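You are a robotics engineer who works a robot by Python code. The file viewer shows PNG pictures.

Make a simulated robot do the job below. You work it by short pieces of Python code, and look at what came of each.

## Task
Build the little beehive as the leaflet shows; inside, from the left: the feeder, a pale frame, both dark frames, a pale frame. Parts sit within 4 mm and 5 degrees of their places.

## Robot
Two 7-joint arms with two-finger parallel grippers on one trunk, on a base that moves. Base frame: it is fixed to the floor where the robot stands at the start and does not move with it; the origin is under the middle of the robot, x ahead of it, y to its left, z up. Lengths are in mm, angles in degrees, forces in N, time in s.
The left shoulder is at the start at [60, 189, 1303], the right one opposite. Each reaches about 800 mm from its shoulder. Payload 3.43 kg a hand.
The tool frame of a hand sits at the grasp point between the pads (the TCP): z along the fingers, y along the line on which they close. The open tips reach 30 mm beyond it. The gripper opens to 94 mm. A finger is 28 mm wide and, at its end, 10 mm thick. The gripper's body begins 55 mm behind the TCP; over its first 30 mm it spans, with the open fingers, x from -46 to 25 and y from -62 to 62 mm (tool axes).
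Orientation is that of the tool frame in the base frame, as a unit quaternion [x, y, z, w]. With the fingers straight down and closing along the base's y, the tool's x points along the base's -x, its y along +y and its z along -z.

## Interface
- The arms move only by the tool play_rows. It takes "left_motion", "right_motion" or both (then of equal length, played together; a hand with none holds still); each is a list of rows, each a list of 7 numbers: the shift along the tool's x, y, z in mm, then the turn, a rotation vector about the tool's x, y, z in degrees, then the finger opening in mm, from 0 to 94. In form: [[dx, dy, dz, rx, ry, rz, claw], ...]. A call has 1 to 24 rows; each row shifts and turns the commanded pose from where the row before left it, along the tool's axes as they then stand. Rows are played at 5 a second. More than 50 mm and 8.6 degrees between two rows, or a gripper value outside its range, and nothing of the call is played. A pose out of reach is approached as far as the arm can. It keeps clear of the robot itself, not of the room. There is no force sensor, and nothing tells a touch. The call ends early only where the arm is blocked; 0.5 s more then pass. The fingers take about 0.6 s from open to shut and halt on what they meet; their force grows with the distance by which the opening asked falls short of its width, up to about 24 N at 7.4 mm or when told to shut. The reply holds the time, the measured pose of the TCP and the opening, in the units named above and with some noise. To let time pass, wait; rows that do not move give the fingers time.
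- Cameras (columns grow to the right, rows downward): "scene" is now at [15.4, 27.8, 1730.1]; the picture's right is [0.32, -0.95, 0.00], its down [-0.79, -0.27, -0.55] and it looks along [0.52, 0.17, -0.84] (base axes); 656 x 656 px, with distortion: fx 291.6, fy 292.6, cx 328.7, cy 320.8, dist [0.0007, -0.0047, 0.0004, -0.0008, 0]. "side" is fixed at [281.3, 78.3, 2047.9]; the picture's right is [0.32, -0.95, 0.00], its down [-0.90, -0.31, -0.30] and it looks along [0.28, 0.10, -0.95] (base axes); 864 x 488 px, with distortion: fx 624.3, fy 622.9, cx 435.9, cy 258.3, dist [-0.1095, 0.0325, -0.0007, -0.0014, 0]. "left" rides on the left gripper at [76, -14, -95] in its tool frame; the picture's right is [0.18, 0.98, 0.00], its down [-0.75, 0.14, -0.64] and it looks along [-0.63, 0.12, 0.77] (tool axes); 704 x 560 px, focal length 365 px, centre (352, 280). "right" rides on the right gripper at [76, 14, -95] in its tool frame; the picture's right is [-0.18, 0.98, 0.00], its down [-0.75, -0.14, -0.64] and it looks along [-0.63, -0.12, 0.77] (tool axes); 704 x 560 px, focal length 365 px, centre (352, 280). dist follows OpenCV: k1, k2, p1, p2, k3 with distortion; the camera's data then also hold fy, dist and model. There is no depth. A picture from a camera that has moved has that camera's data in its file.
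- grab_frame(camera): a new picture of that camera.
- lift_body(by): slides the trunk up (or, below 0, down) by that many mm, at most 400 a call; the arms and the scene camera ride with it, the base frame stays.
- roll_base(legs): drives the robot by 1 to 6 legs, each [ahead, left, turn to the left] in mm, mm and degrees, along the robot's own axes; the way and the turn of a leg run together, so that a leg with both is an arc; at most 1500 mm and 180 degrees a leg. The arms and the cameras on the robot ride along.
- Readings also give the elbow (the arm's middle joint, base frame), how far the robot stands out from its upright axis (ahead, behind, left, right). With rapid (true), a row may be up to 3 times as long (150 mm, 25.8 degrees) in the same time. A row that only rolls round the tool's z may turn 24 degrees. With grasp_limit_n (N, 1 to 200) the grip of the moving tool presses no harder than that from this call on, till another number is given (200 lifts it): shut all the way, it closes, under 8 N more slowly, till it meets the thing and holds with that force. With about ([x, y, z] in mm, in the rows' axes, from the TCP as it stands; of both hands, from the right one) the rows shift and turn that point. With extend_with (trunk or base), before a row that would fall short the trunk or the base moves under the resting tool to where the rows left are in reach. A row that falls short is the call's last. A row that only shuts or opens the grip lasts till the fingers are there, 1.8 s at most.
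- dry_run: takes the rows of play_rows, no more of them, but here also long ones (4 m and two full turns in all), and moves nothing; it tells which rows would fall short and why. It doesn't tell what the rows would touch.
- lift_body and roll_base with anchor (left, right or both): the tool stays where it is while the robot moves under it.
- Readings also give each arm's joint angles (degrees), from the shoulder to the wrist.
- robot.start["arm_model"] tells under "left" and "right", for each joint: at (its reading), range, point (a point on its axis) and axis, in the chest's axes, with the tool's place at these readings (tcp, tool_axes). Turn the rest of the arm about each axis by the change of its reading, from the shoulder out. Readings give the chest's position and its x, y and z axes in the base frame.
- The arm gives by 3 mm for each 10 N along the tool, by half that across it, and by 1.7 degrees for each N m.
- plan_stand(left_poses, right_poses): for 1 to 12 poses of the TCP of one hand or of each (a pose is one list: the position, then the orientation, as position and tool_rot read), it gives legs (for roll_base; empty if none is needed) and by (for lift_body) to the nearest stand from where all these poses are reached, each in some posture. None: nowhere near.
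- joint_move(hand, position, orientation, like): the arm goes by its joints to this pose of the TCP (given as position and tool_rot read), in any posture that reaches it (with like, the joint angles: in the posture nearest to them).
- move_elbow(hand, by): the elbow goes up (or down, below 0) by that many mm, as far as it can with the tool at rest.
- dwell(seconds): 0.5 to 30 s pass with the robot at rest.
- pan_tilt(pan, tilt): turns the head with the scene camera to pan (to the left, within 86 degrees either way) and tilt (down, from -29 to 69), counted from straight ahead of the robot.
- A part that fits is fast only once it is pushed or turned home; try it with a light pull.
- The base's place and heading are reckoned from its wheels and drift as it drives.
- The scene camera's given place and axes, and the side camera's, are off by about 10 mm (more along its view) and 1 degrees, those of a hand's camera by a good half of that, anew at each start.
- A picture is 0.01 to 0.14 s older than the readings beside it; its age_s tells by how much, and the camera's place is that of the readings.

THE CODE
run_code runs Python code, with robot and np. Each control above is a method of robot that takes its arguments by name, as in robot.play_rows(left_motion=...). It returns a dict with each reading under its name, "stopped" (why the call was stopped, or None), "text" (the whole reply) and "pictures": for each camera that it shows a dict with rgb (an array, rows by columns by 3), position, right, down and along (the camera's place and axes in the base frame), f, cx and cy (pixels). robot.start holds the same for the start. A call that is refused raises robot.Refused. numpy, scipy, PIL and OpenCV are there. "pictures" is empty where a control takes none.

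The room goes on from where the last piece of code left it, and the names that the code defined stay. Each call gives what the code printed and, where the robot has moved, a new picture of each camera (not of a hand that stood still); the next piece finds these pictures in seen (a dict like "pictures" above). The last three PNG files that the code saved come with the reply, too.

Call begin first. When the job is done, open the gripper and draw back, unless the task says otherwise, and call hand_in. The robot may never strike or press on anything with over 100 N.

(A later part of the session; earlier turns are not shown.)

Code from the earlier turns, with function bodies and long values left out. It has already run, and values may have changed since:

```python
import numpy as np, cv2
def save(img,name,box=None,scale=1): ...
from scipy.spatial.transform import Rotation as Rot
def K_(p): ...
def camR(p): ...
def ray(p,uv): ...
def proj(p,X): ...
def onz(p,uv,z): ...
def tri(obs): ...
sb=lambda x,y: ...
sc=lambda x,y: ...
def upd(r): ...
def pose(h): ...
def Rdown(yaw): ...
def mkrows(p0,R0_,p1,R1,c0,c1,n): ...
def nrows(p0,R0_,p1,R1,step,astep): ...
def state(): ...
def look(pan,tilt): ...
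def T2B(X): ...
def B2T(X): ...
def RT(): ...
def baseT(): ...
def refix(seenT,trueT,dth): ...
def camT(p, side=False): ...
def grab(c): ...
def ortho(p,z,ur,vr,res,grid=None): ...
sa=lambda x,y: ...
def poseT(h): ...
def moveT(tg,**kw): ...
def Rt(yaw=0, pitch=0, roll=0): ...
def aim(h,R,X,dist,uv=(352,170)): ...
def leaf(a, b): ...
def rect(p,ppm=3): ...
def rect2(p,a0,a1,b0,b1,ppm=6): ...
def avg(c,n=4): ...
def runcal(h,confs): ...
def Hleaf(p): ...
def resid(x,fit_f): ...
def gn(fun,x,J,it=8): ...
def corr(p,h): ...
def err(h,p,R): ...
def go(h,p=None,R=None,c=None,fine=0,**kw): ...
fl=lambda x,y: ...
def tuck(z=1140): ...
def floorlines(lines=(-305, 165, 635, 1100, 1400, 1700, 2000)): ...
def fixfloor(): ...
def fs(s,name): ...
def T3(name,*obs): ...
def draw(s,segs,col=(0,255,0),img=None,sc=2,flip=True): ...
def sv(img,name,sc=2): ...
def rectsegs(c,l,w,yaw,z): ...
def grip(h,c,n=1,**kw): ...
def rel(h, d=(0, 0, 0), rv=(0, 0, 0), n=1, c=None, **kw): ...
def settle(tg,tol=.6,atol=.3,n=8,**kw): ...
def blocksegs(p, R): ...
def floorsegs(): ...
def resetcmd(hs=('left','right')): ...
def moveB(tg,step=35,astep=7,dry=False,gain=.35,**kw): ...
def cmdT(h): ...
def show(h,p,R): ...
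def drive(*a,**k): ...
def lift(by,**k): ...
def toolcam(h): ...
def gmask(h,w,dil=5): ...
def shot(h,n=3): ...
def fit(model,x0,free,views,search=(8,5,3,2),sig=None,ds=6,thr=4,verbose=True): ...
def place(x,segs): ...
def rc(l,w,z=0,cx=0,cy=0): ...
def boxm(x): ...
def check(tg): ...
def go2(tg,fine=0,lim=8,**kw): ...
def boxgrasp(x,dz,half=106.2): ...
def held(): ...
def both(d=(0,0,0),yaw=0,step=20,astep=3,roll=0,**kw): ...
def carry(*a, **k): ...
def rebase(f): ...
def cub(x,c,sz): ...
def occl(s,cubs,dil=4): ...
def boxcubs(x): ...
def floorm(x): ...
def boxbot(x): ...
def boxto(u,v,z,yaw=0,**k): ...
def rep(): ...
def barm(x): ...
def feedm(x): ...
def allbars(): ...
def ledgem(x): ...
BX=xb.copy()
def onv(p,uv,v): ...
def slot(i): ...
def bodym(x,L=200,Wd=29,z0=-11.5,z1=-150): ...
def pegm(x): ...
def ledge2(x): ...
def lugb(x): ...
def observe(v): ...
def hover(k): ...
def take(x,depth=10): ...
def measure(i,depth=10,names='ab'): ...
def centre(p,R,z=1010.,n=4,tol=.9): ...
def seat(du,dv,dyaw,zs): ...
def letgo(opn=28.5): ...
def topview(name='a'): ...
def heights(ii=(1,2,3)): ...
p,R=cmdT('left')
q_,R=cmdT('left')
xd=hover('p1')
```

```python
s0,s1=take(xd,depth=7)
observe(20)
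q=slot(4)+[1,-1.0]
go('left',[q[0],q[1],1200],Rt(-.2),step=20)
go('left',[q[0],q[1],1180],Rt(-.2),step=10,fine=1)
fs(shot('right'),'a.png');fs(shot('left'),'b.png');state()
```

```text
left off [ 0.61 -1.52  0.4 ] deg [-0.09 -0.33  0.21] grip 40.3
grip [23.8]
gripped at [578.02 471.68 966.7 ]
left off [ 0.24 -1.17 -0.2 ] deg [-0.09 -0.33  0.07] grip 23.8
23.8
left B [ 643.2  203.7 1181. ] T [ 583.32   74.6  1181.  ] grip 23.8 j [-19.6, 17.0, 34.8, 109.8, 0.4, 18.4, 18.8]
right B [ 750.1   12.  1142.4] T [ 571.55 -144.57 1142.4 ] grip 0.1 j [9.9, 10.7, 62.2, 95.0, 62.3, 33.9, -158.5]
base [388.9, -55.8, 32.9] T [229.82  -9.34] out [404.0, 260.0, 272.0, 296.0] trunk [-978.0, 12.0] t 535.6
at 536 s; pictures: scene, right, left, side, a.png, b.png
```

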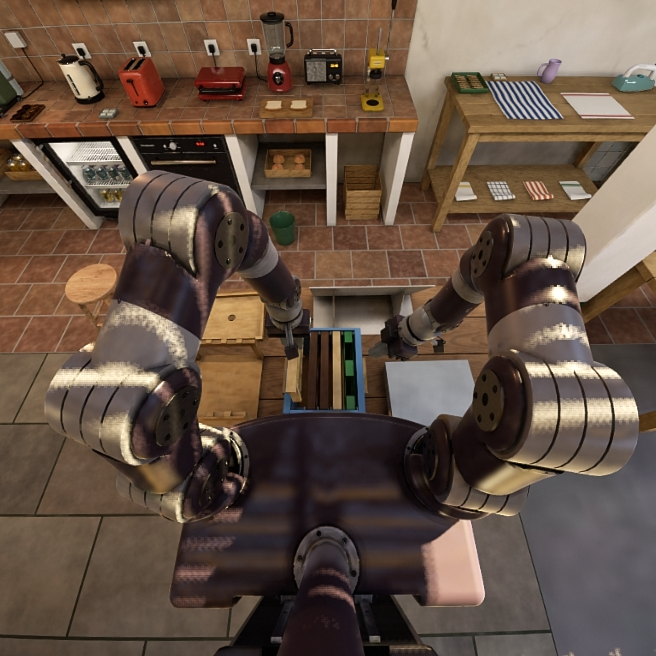

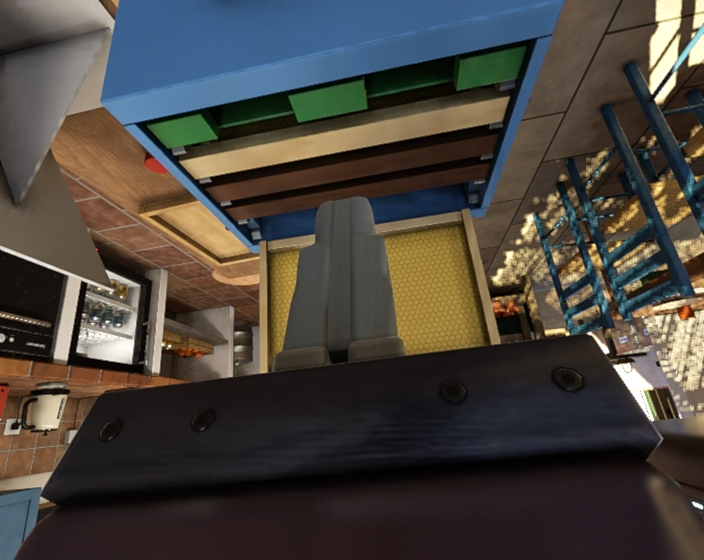

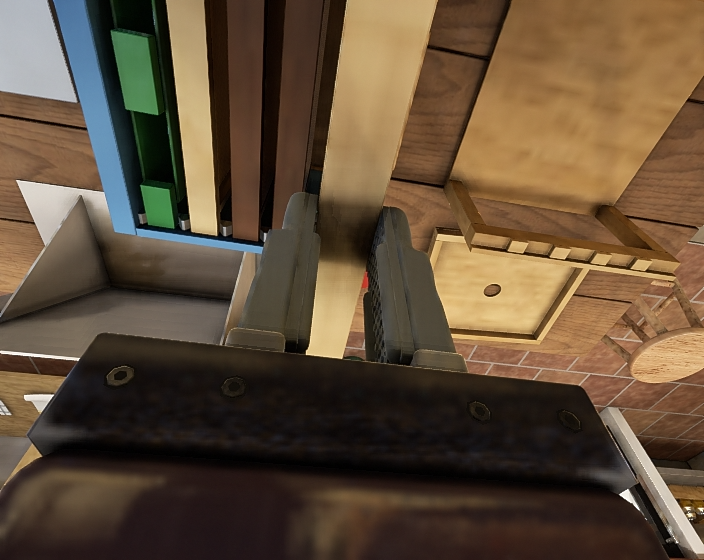

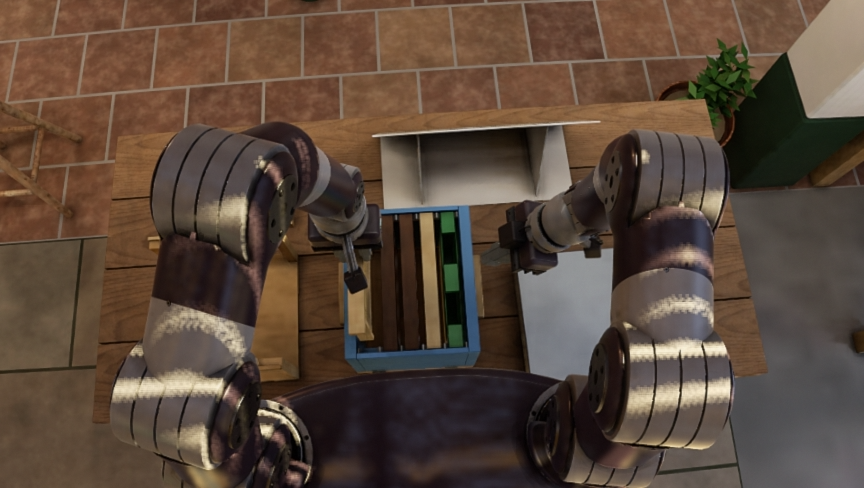

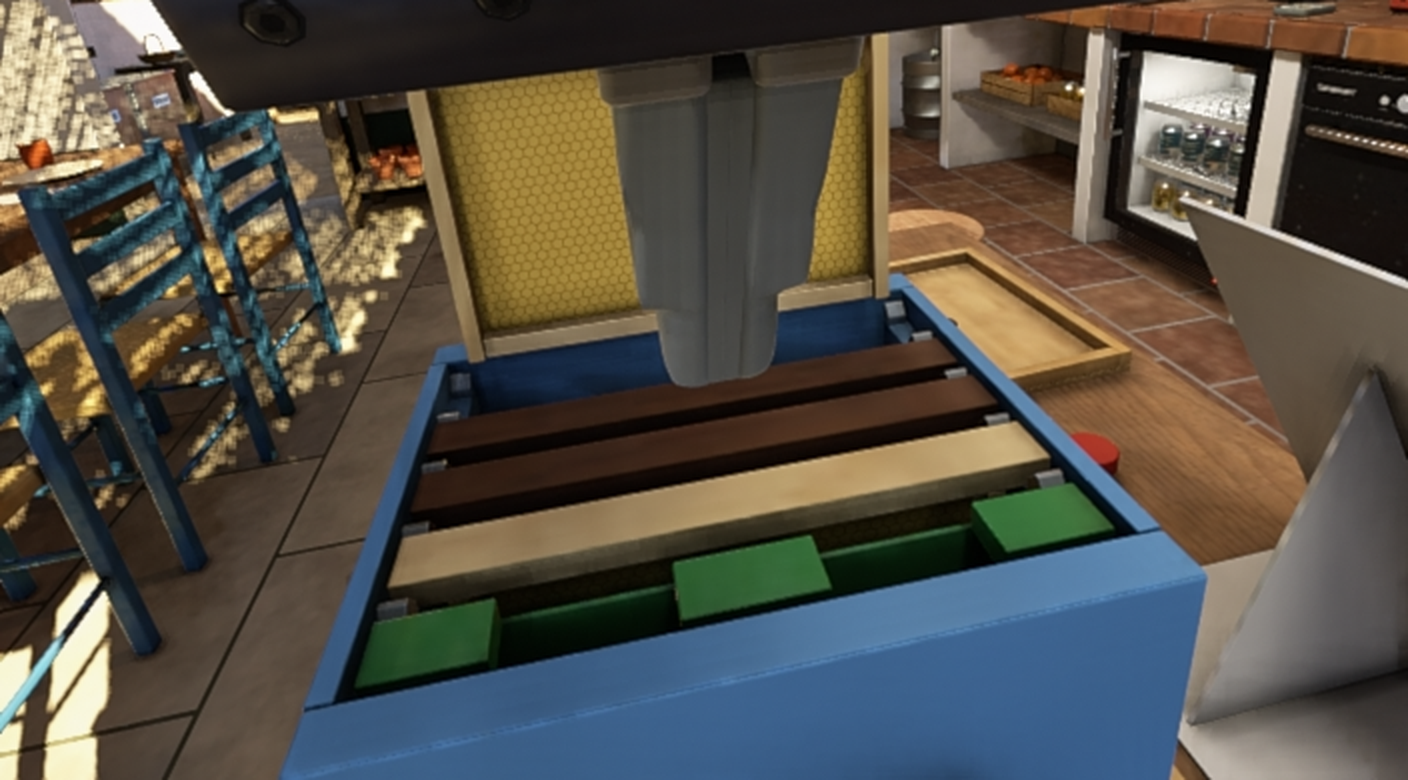

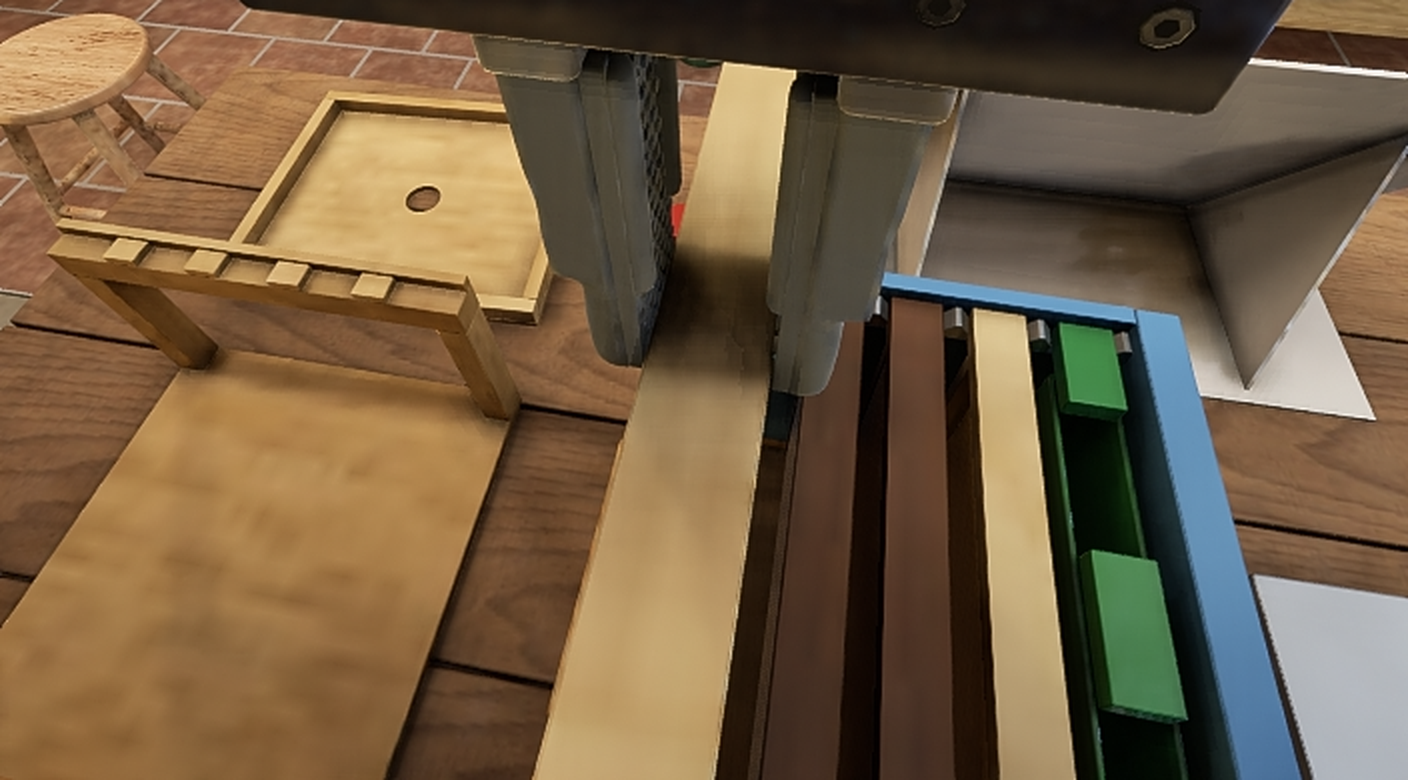

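```python
R=Rt(-.2)
def barrel():
    Kl=shot('left');p1,R1=poseT('left')
    xl=np.r_[p1-[0,0,23],BX[3],0,0,249,23.6]
    xl=fit(barm,xl,[1,2,3,4],[Kl],ds=2,search=(4,3,2),verbose=False);print('bar rel',xl[:3]-p1,xl[3:5])
barrel()
for z in (1160,1140):
    go('left',[q[0],q[1],z],R,step=6);show('left',np.array([q[0],q[1],z]),R);barrel()
observe(0)
fs(shot('right'),'a.png')
```

```text
bar rel [  0.     0.08 -21.69] [-0.11  1.62]
left off [-0.78  1.18 -0.5 ] deg [0.03 0.11 0.03] grip 23.8
bar rel [  0.    -0.48 -23.28] [-0.06  0.7 ]
left off [ 0.23 -0.4  -1.  ] deg [0.03 0.11 0.03] grip 23.8
bar rel [  0.     0.81 -21.54] [-0.08  0.64]
at 539 s; pictures: scene, right, left, side, a.png
```

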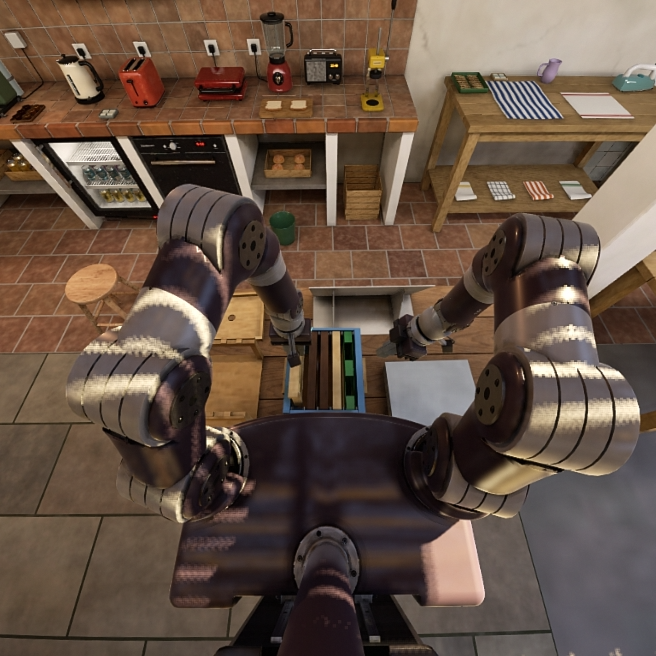

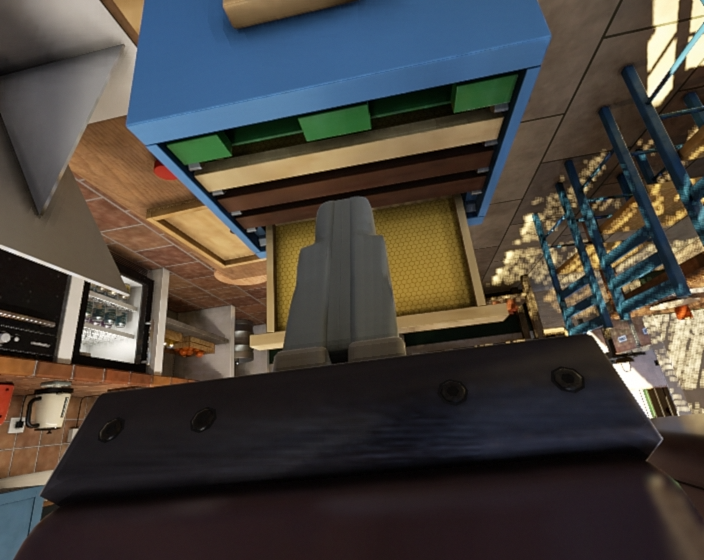

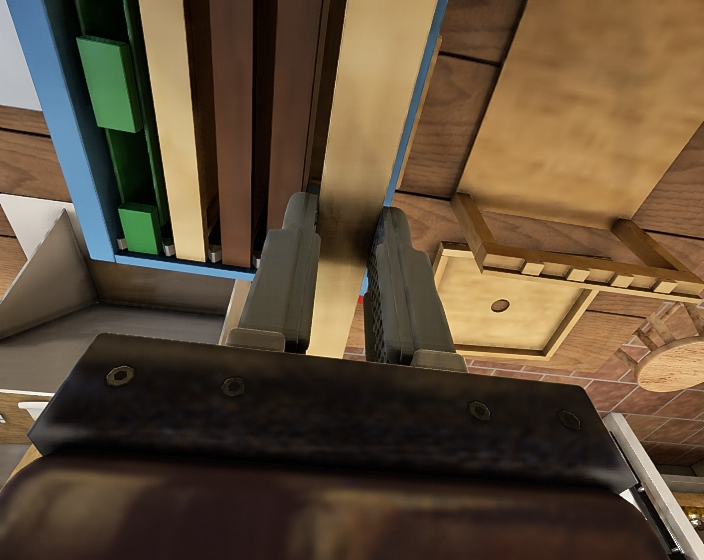

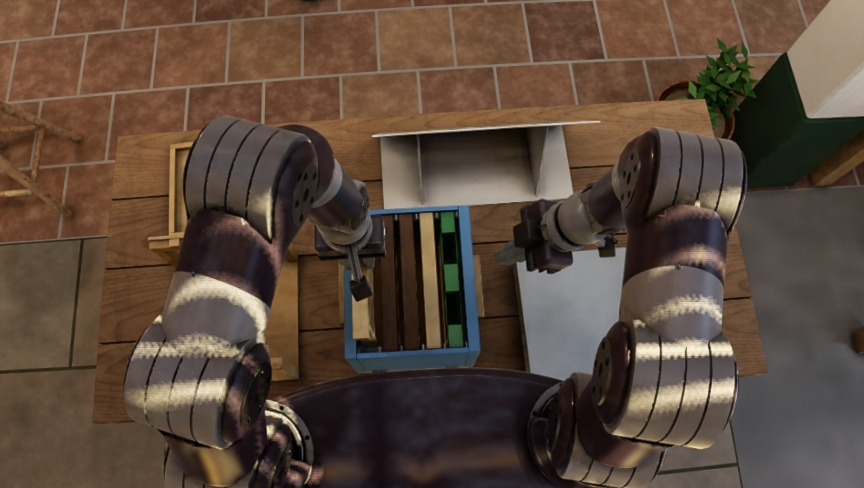

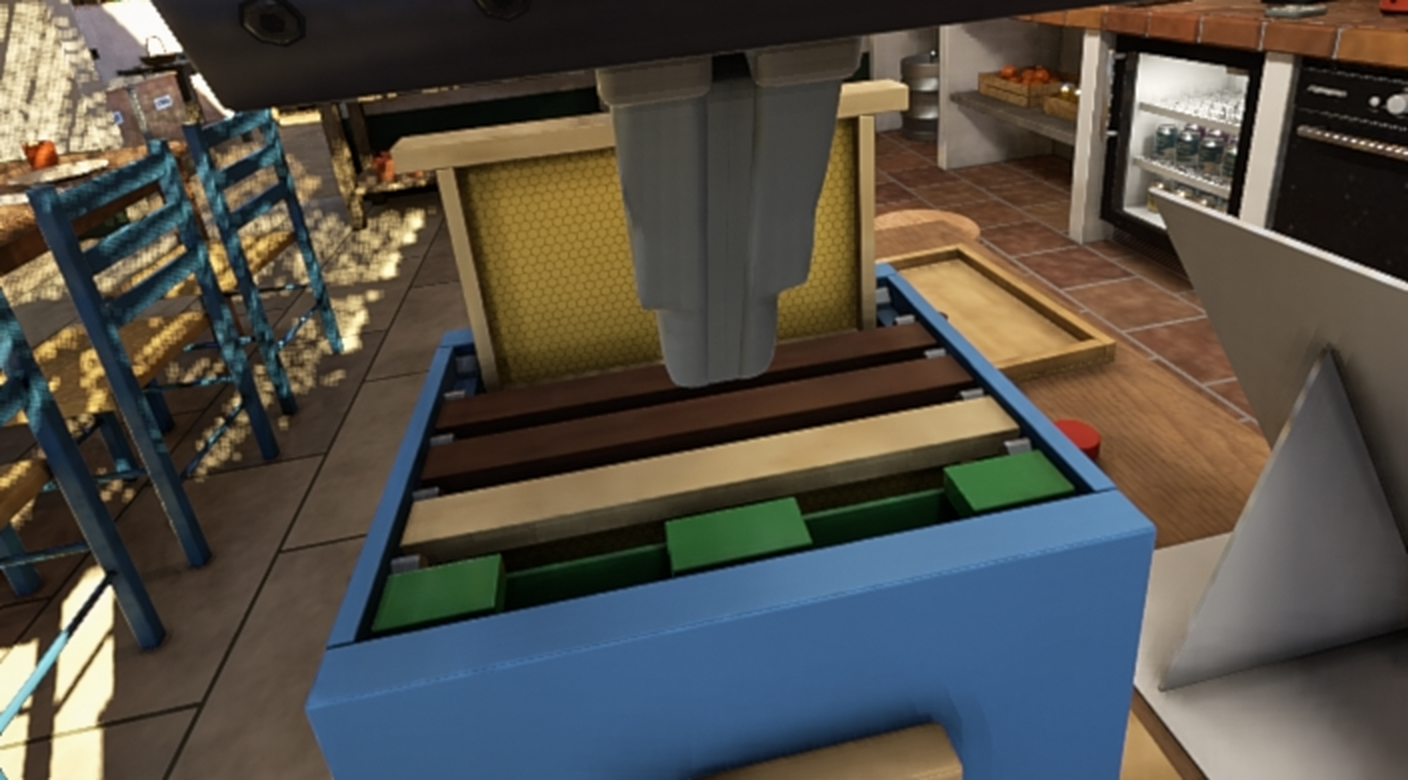

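```python
for z in (1080,1034):
    go('left',[q[0],q[1],z],R,step=10);show('left',np.array([q[0],q[1],z]),R)
du,dv=measure(4,7)
```

```text
left off [0.89 0.83 1.7 ] deg [0.03 0.11 0.03] grip 23.8
left off [ 1.31 -0.38 -0.3 ] deg [-0.03 -0.11  0.03] grip 23.8
left cam: dv 0.1 dyaw -0.01 | right cam: du 1.3 top-rim 14.6 pitch -0.14 [583.23   4.13 994.09  -0.  ] [582.2   -0.68 993.5   -0.19]
at 542 s; pictures: scene, left, side, a.png, b.png
```

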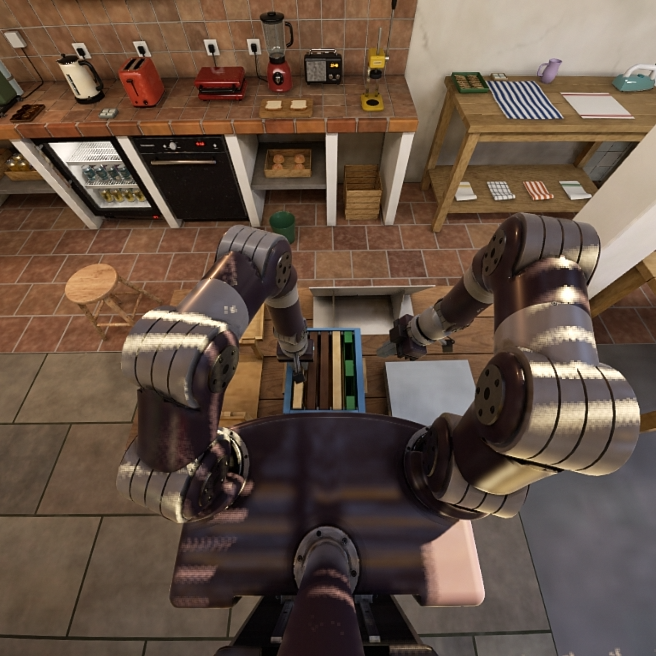

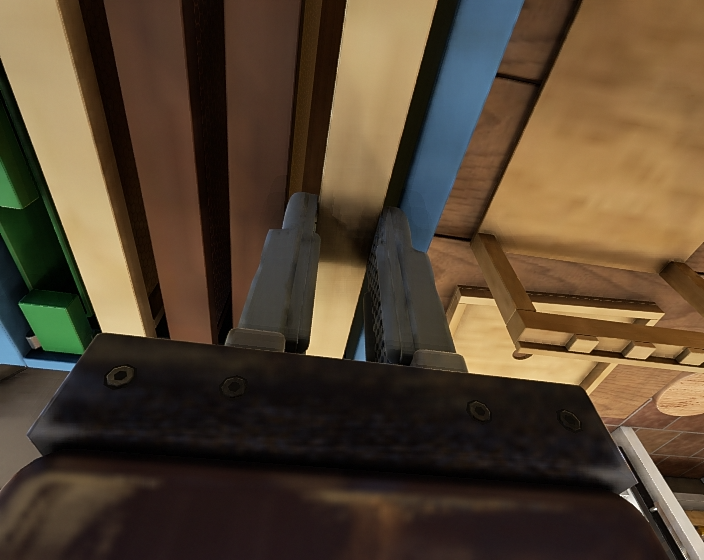

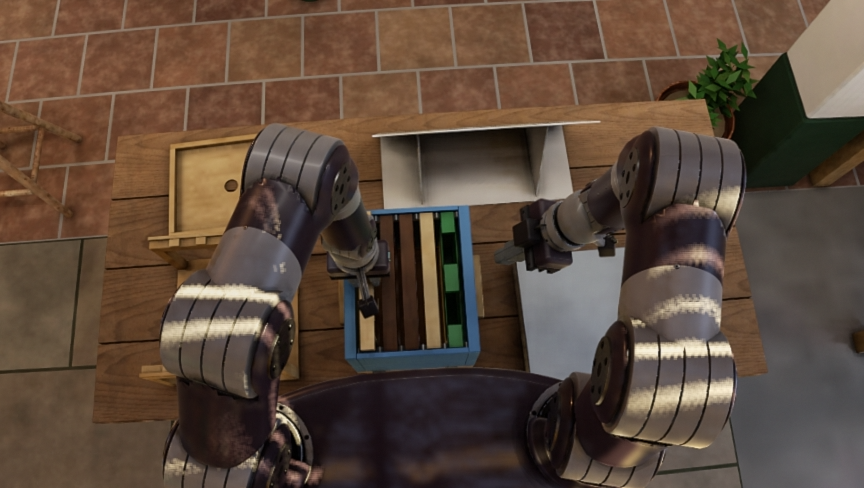

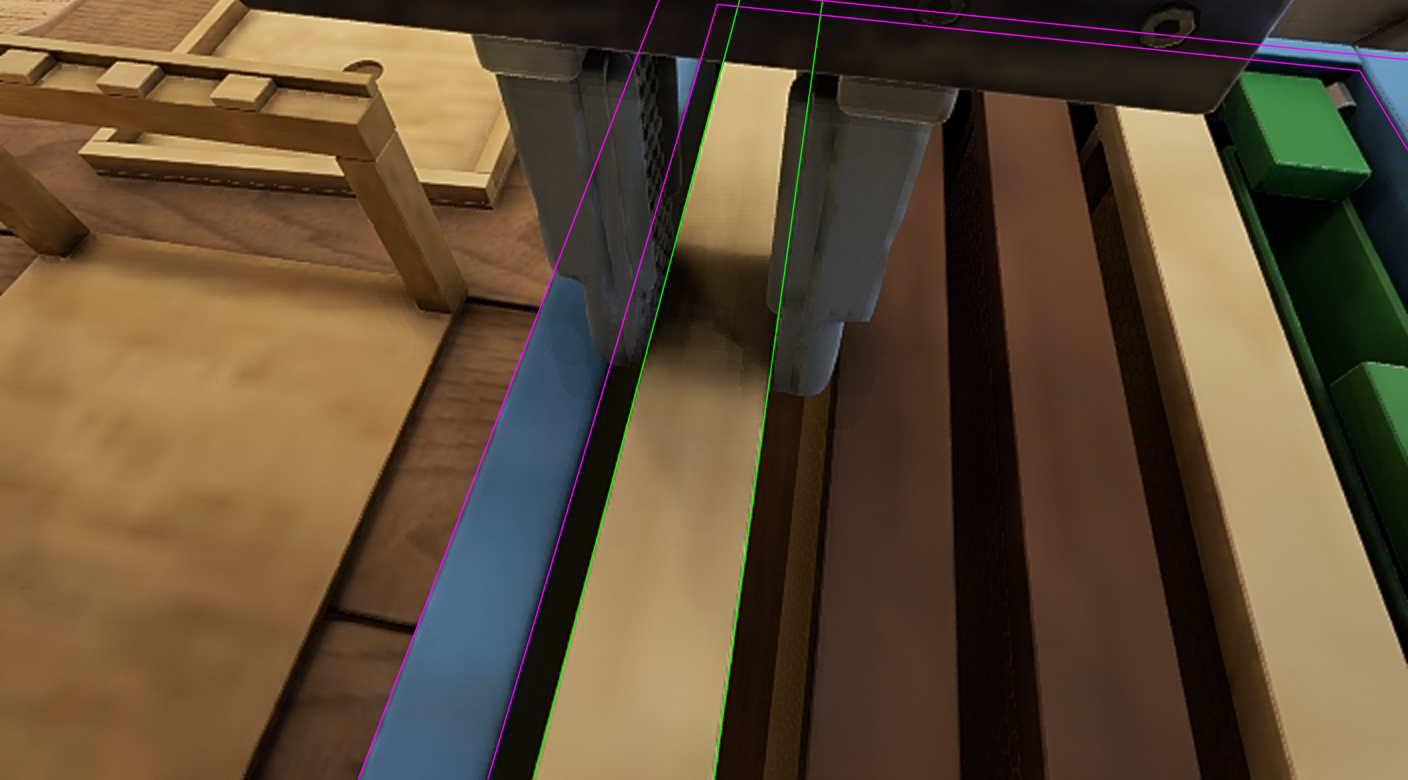

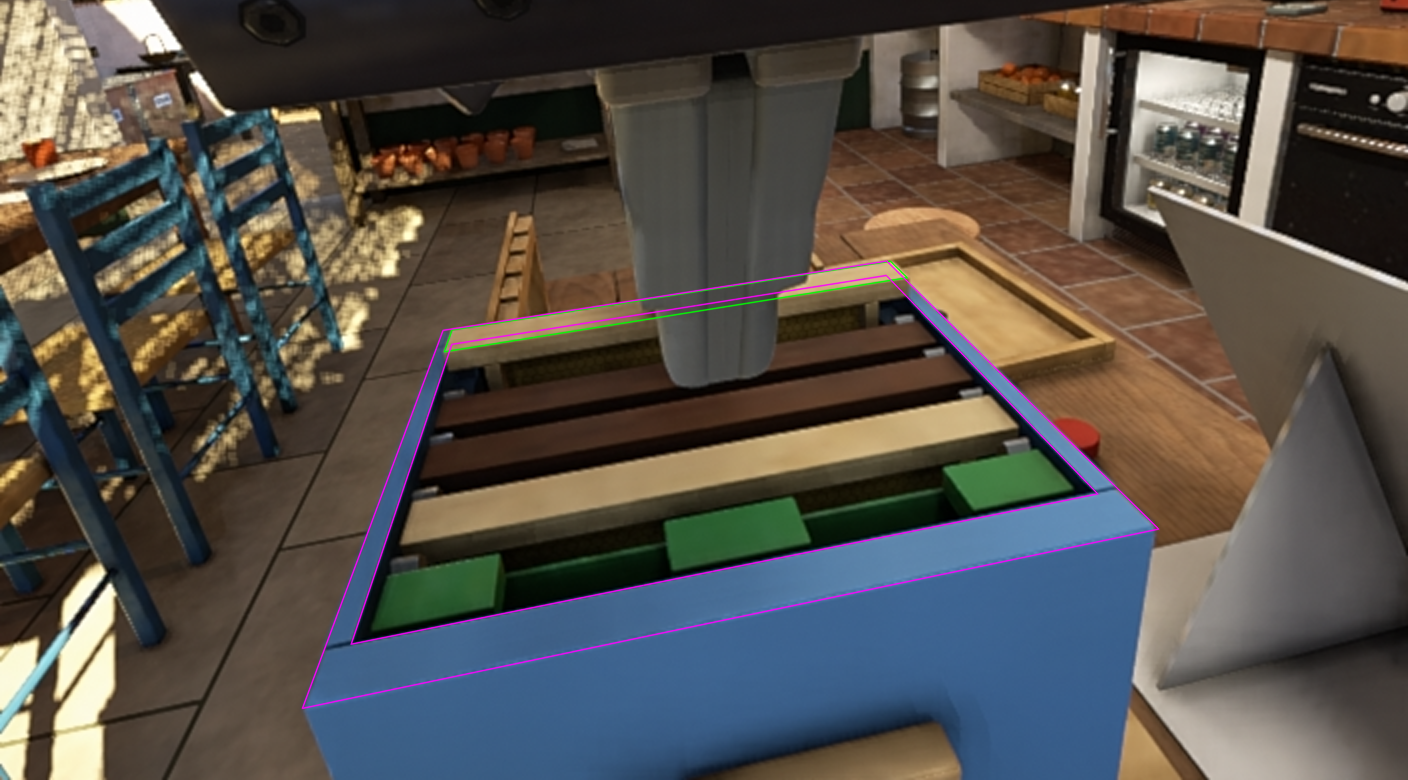

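```python
p,R=seat(1.3,0.9,0,(1028,1024,1021))
du,dv=measure(4,7)
```

```text
target [ 582.46   73.37 1033.89]
left off [-0.96  0.6  -0.5 ] deg [-0.02 -0.07  0.02] grip 23.8
left off [-1.12  0.35  3.2 ] deg [-0.02 -0.07  0.02] grip 23.8
left off [-1.12  0.35  6.1 ] deg [ 0.23 -0.03  0.13] grip 23.8
left cam: dv -0.5 dyaw 0.01 | right cam: du -0.2 top-rim 8.3 pitch 0.11 [583.35   3.65 994.69  -0.22] [582.2   -0.19 993.5   -0.11]
at 543 s; pictures: scene, left, side, a.png, b.png
```

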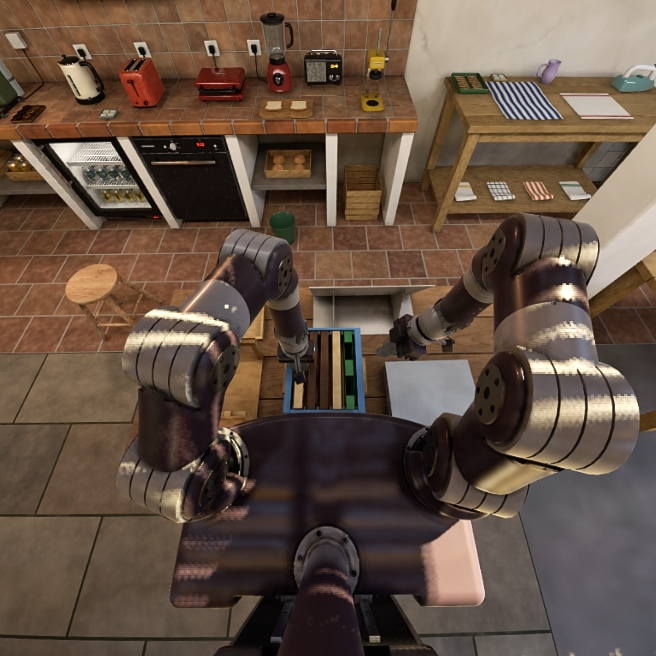

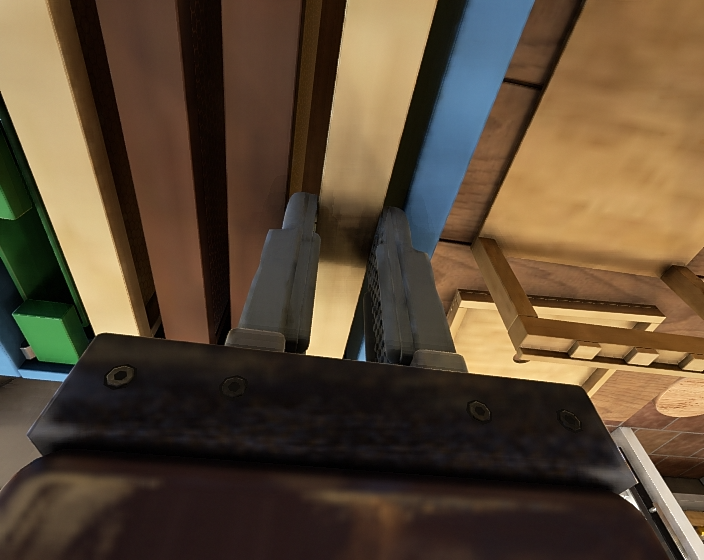

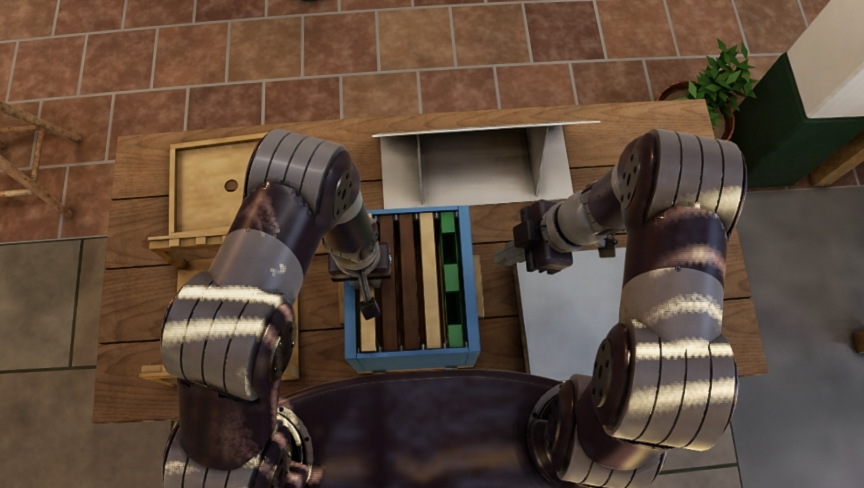

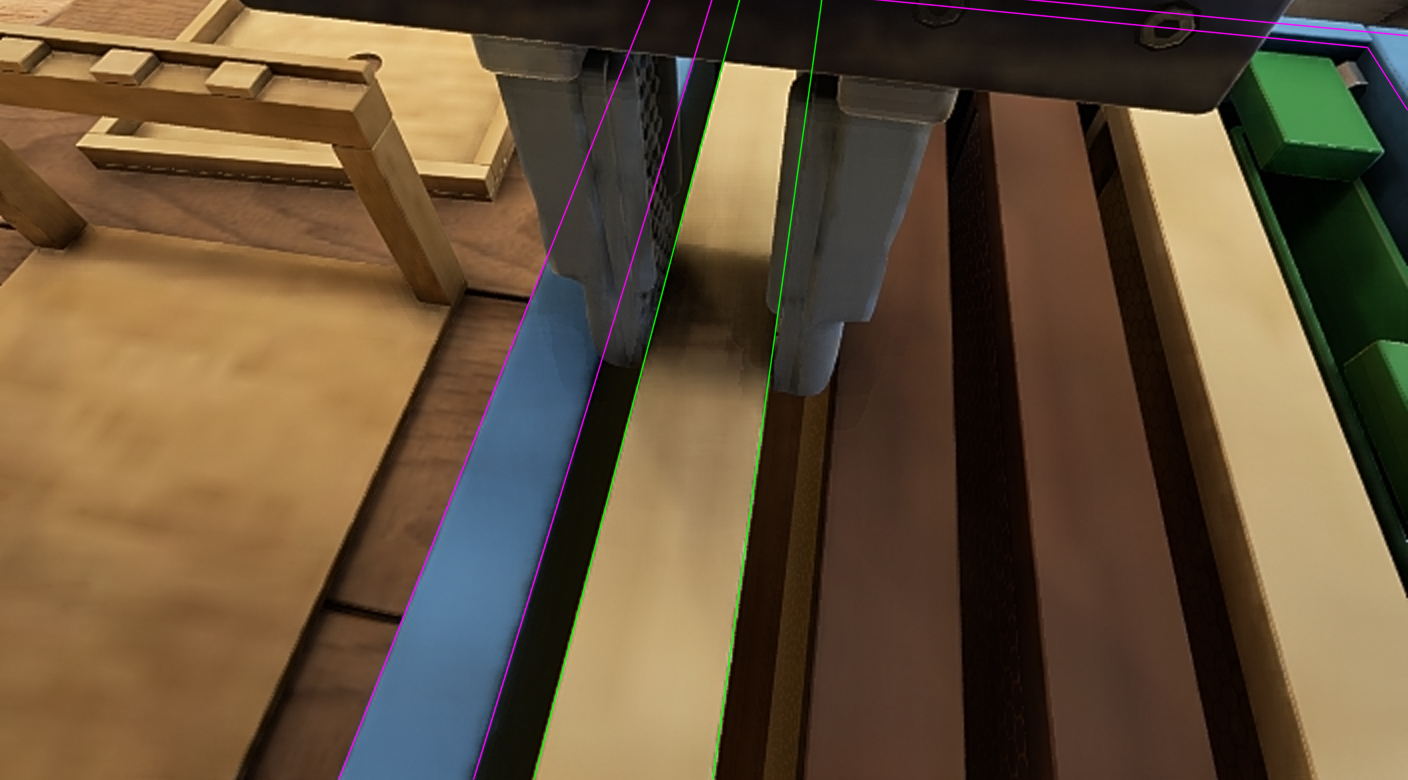

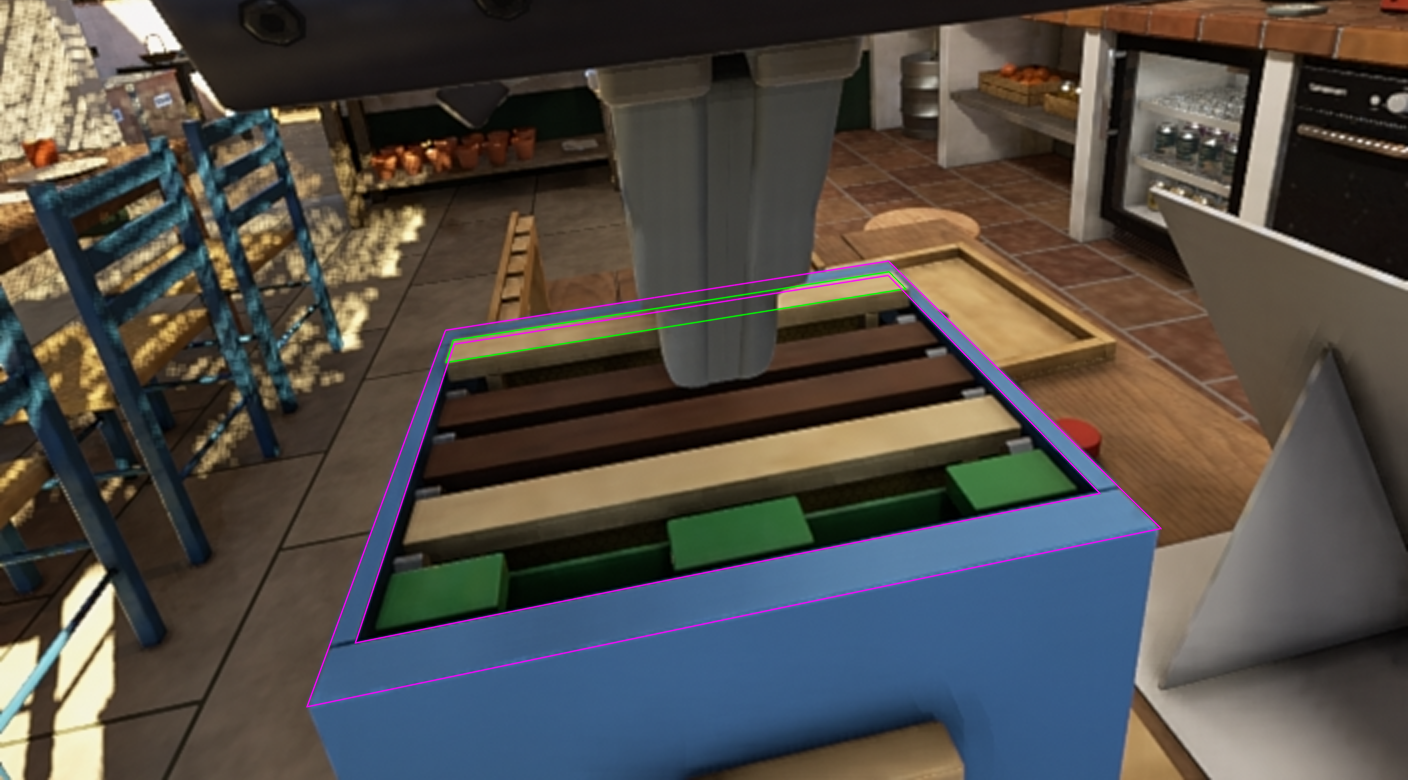

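```python
p,R=cmdT('left');p[2]=1031;go('left',p,R,step=5,gain=0);show('left',p,R)
p[1]-=2.0;go('left',p,R,step=5,gain=0);show('left',p,R)
du,dv=measure(4,7)
for z in (1027,1024.5,1022):
    p[2]=z;go('left',p,R,step=3,gain=0);show('left',p,R)
    if poseT('left')[0][2]-z>2.5: break
du,dv=measure(4,7)
```

```text
left off [-1.26  1.62  0.7 ] deg [-0.05 -0.18  0.02] grip 23.8
left off [-1.01  0.27 -0.1 ] deg [-0.05 -0.18  0.02] grip 23.8
left cam: dv -2.4 dyaw 0.09 | right cam: du -0.8 top-rim 12.3 pitch 0.07 [583.12   2.83 994.12  -0.14] [582.2    0.38 993.5   -0.1 ]
left off [-0.42  1.2  -0.1 ] deg [-0.05 -0.18  0.02] grip 23.8
left off [-0.97  1.08  0.7 ] deg [-0.02 -0.07  0.02] grip 23.8
left off [ 0.21  0.33 -1.  ] deg [-0.02 -0.07  0.02] grip 23.8
Traceback (most recent call last):
  File "code91", line 7, in <module>
    du,dv=measure(4,7)
          ~~~~~~~^^^^^
  File "code69", line 5, in measure
    xl=fit(barm,xl,[1,3],[Kl],ds=2,search=(4,3,2),verbose=False)
  File "code42", line 47, in fit
    O=np.array(obs);vi=O[:,0].astype(int);si=O[:,1].astype(int)
                       ~^^^^^
IndexError: too many indices for array: array is 1-dimensional, but 2 were indexed
at 547 s; pictures: scene, left, side, a.png, b.png
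```

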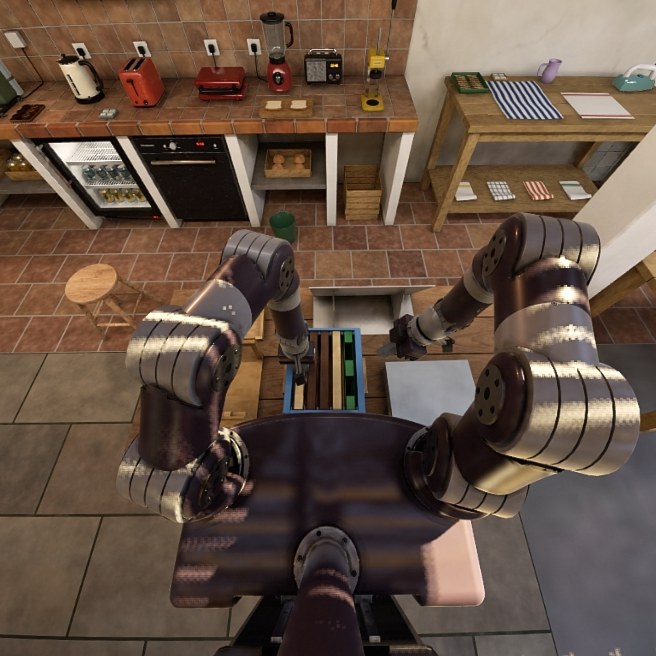

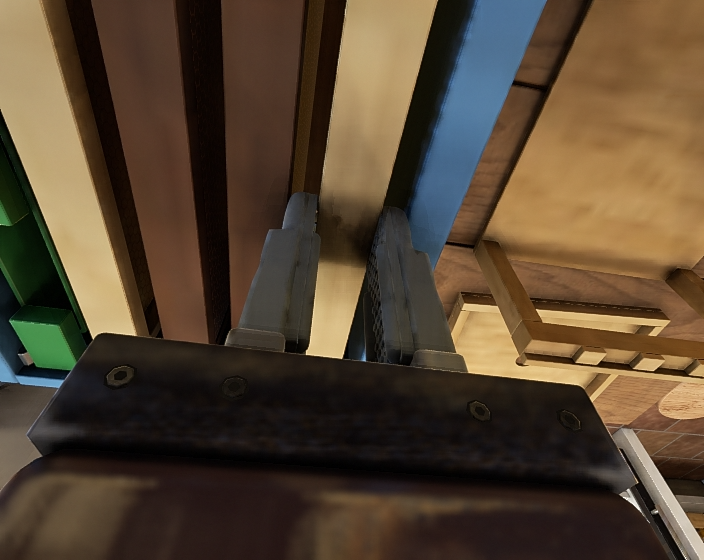

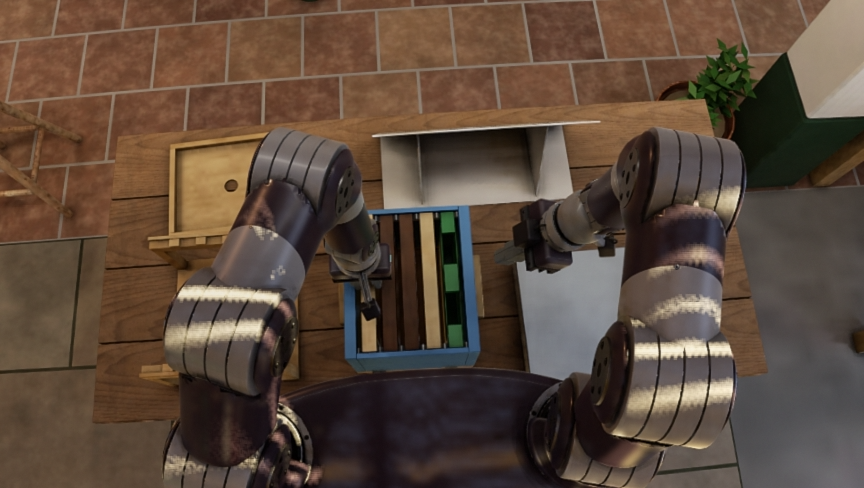

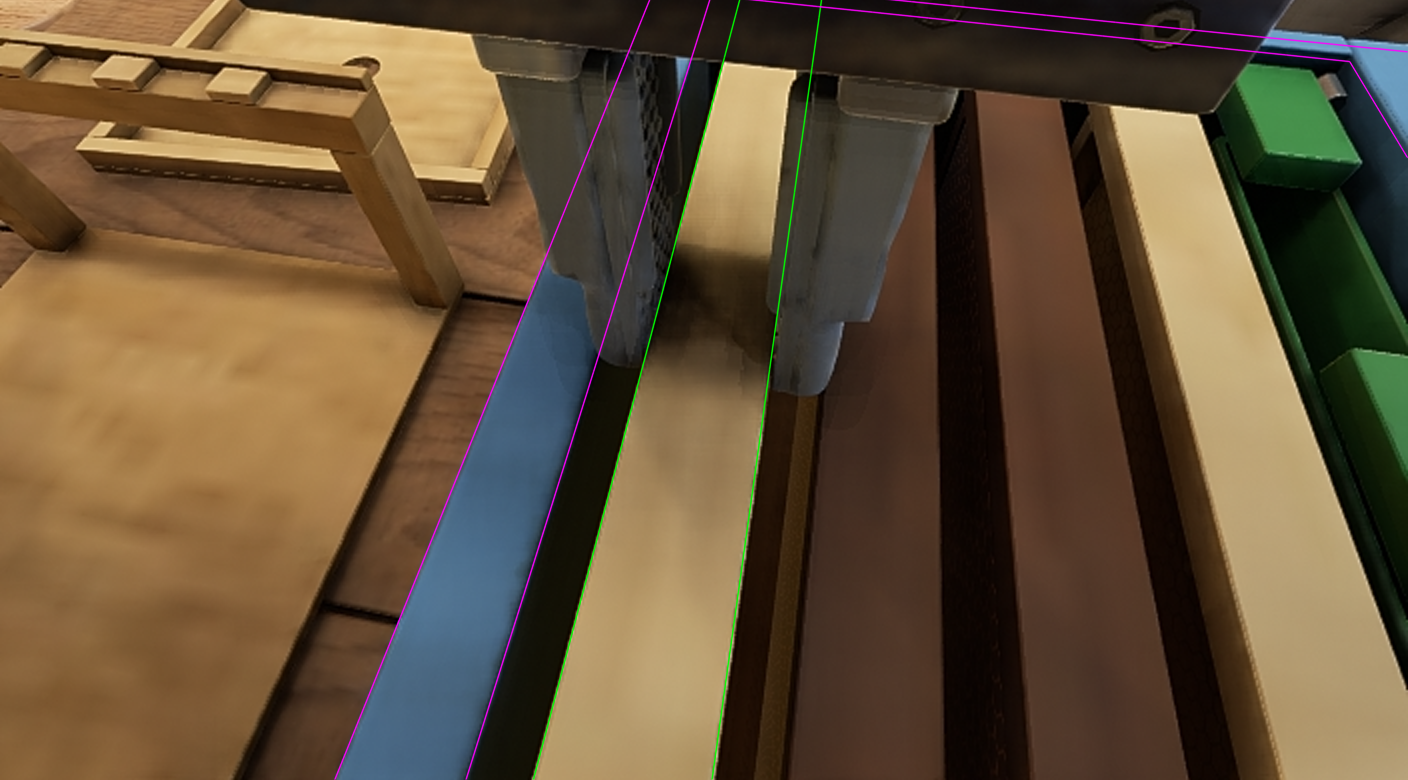

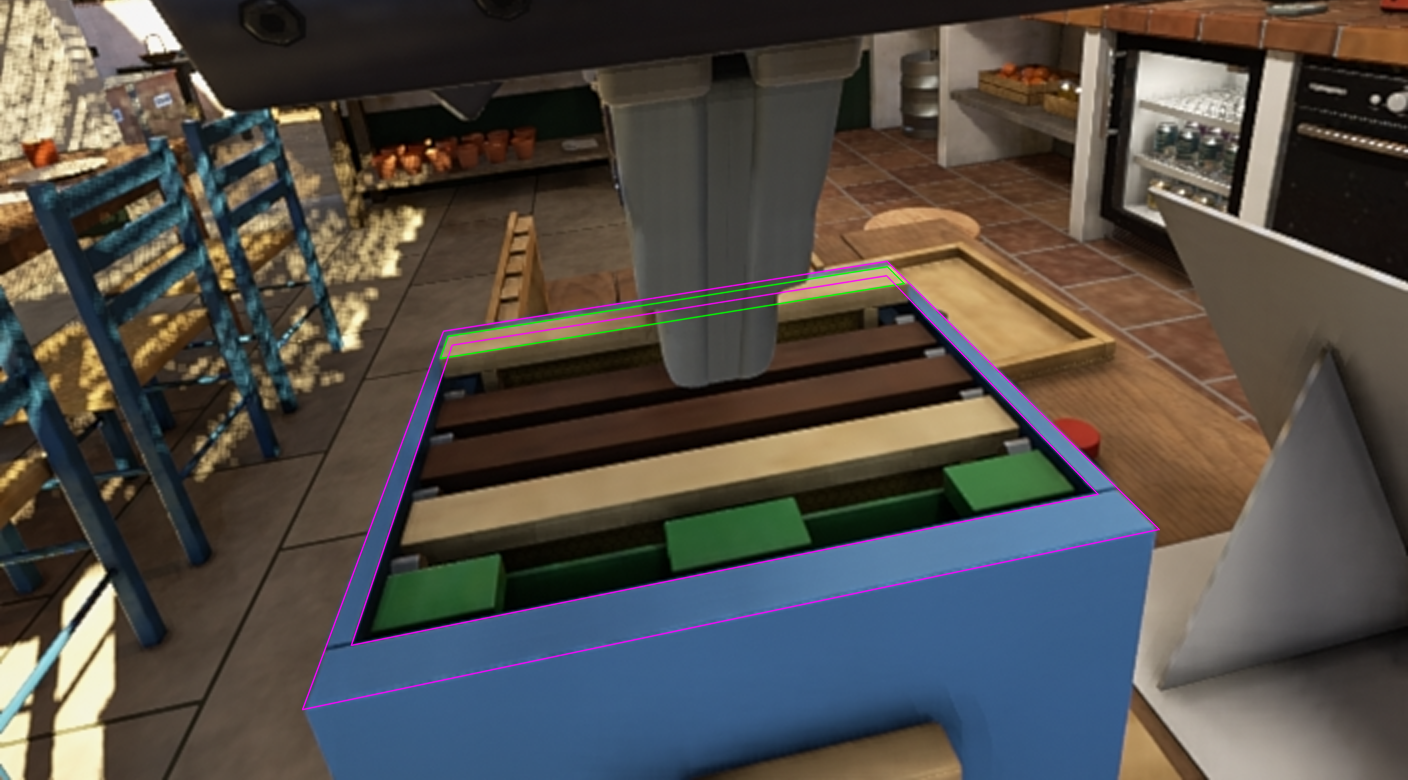

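```python
try: du,dv=measure(4,7)
except Exception as e: print('measure failed',e)
O=shot('right');fs(O,'c.png')
grip('left',27.0,3)
fs(shot('right'),'b.png')
q_,R=cmdT('left');go('left',q_+[0,-.3,16],R,step=4,gain=0);go('left',q_+[0,0,70],R,step=15,gain=.2)
heights((1,2,3,4))
s,xb_=topview('a')
```

```text
measure failed too many indices for array: array is 1-dimensional, but 2 were indexed
grip [27.4]
1 [ -0.21 -37.3   -4.78   0.    -0.06]
2 [-0.13  0.   -4.84  0.   -0.05]
3 [-0.57 37.3  -5.28  0.    0.08]
4 [-0.68 74.6  -5.    0.   -0.07]
fit [584.89   0.45 991.02  -0.12   0.     0.   272.59 232.05 256.26 193.28] n 357 inl 357 med 0.22
at 552 s; pictures: scene, left, side, c.png, b.png, a.png
```

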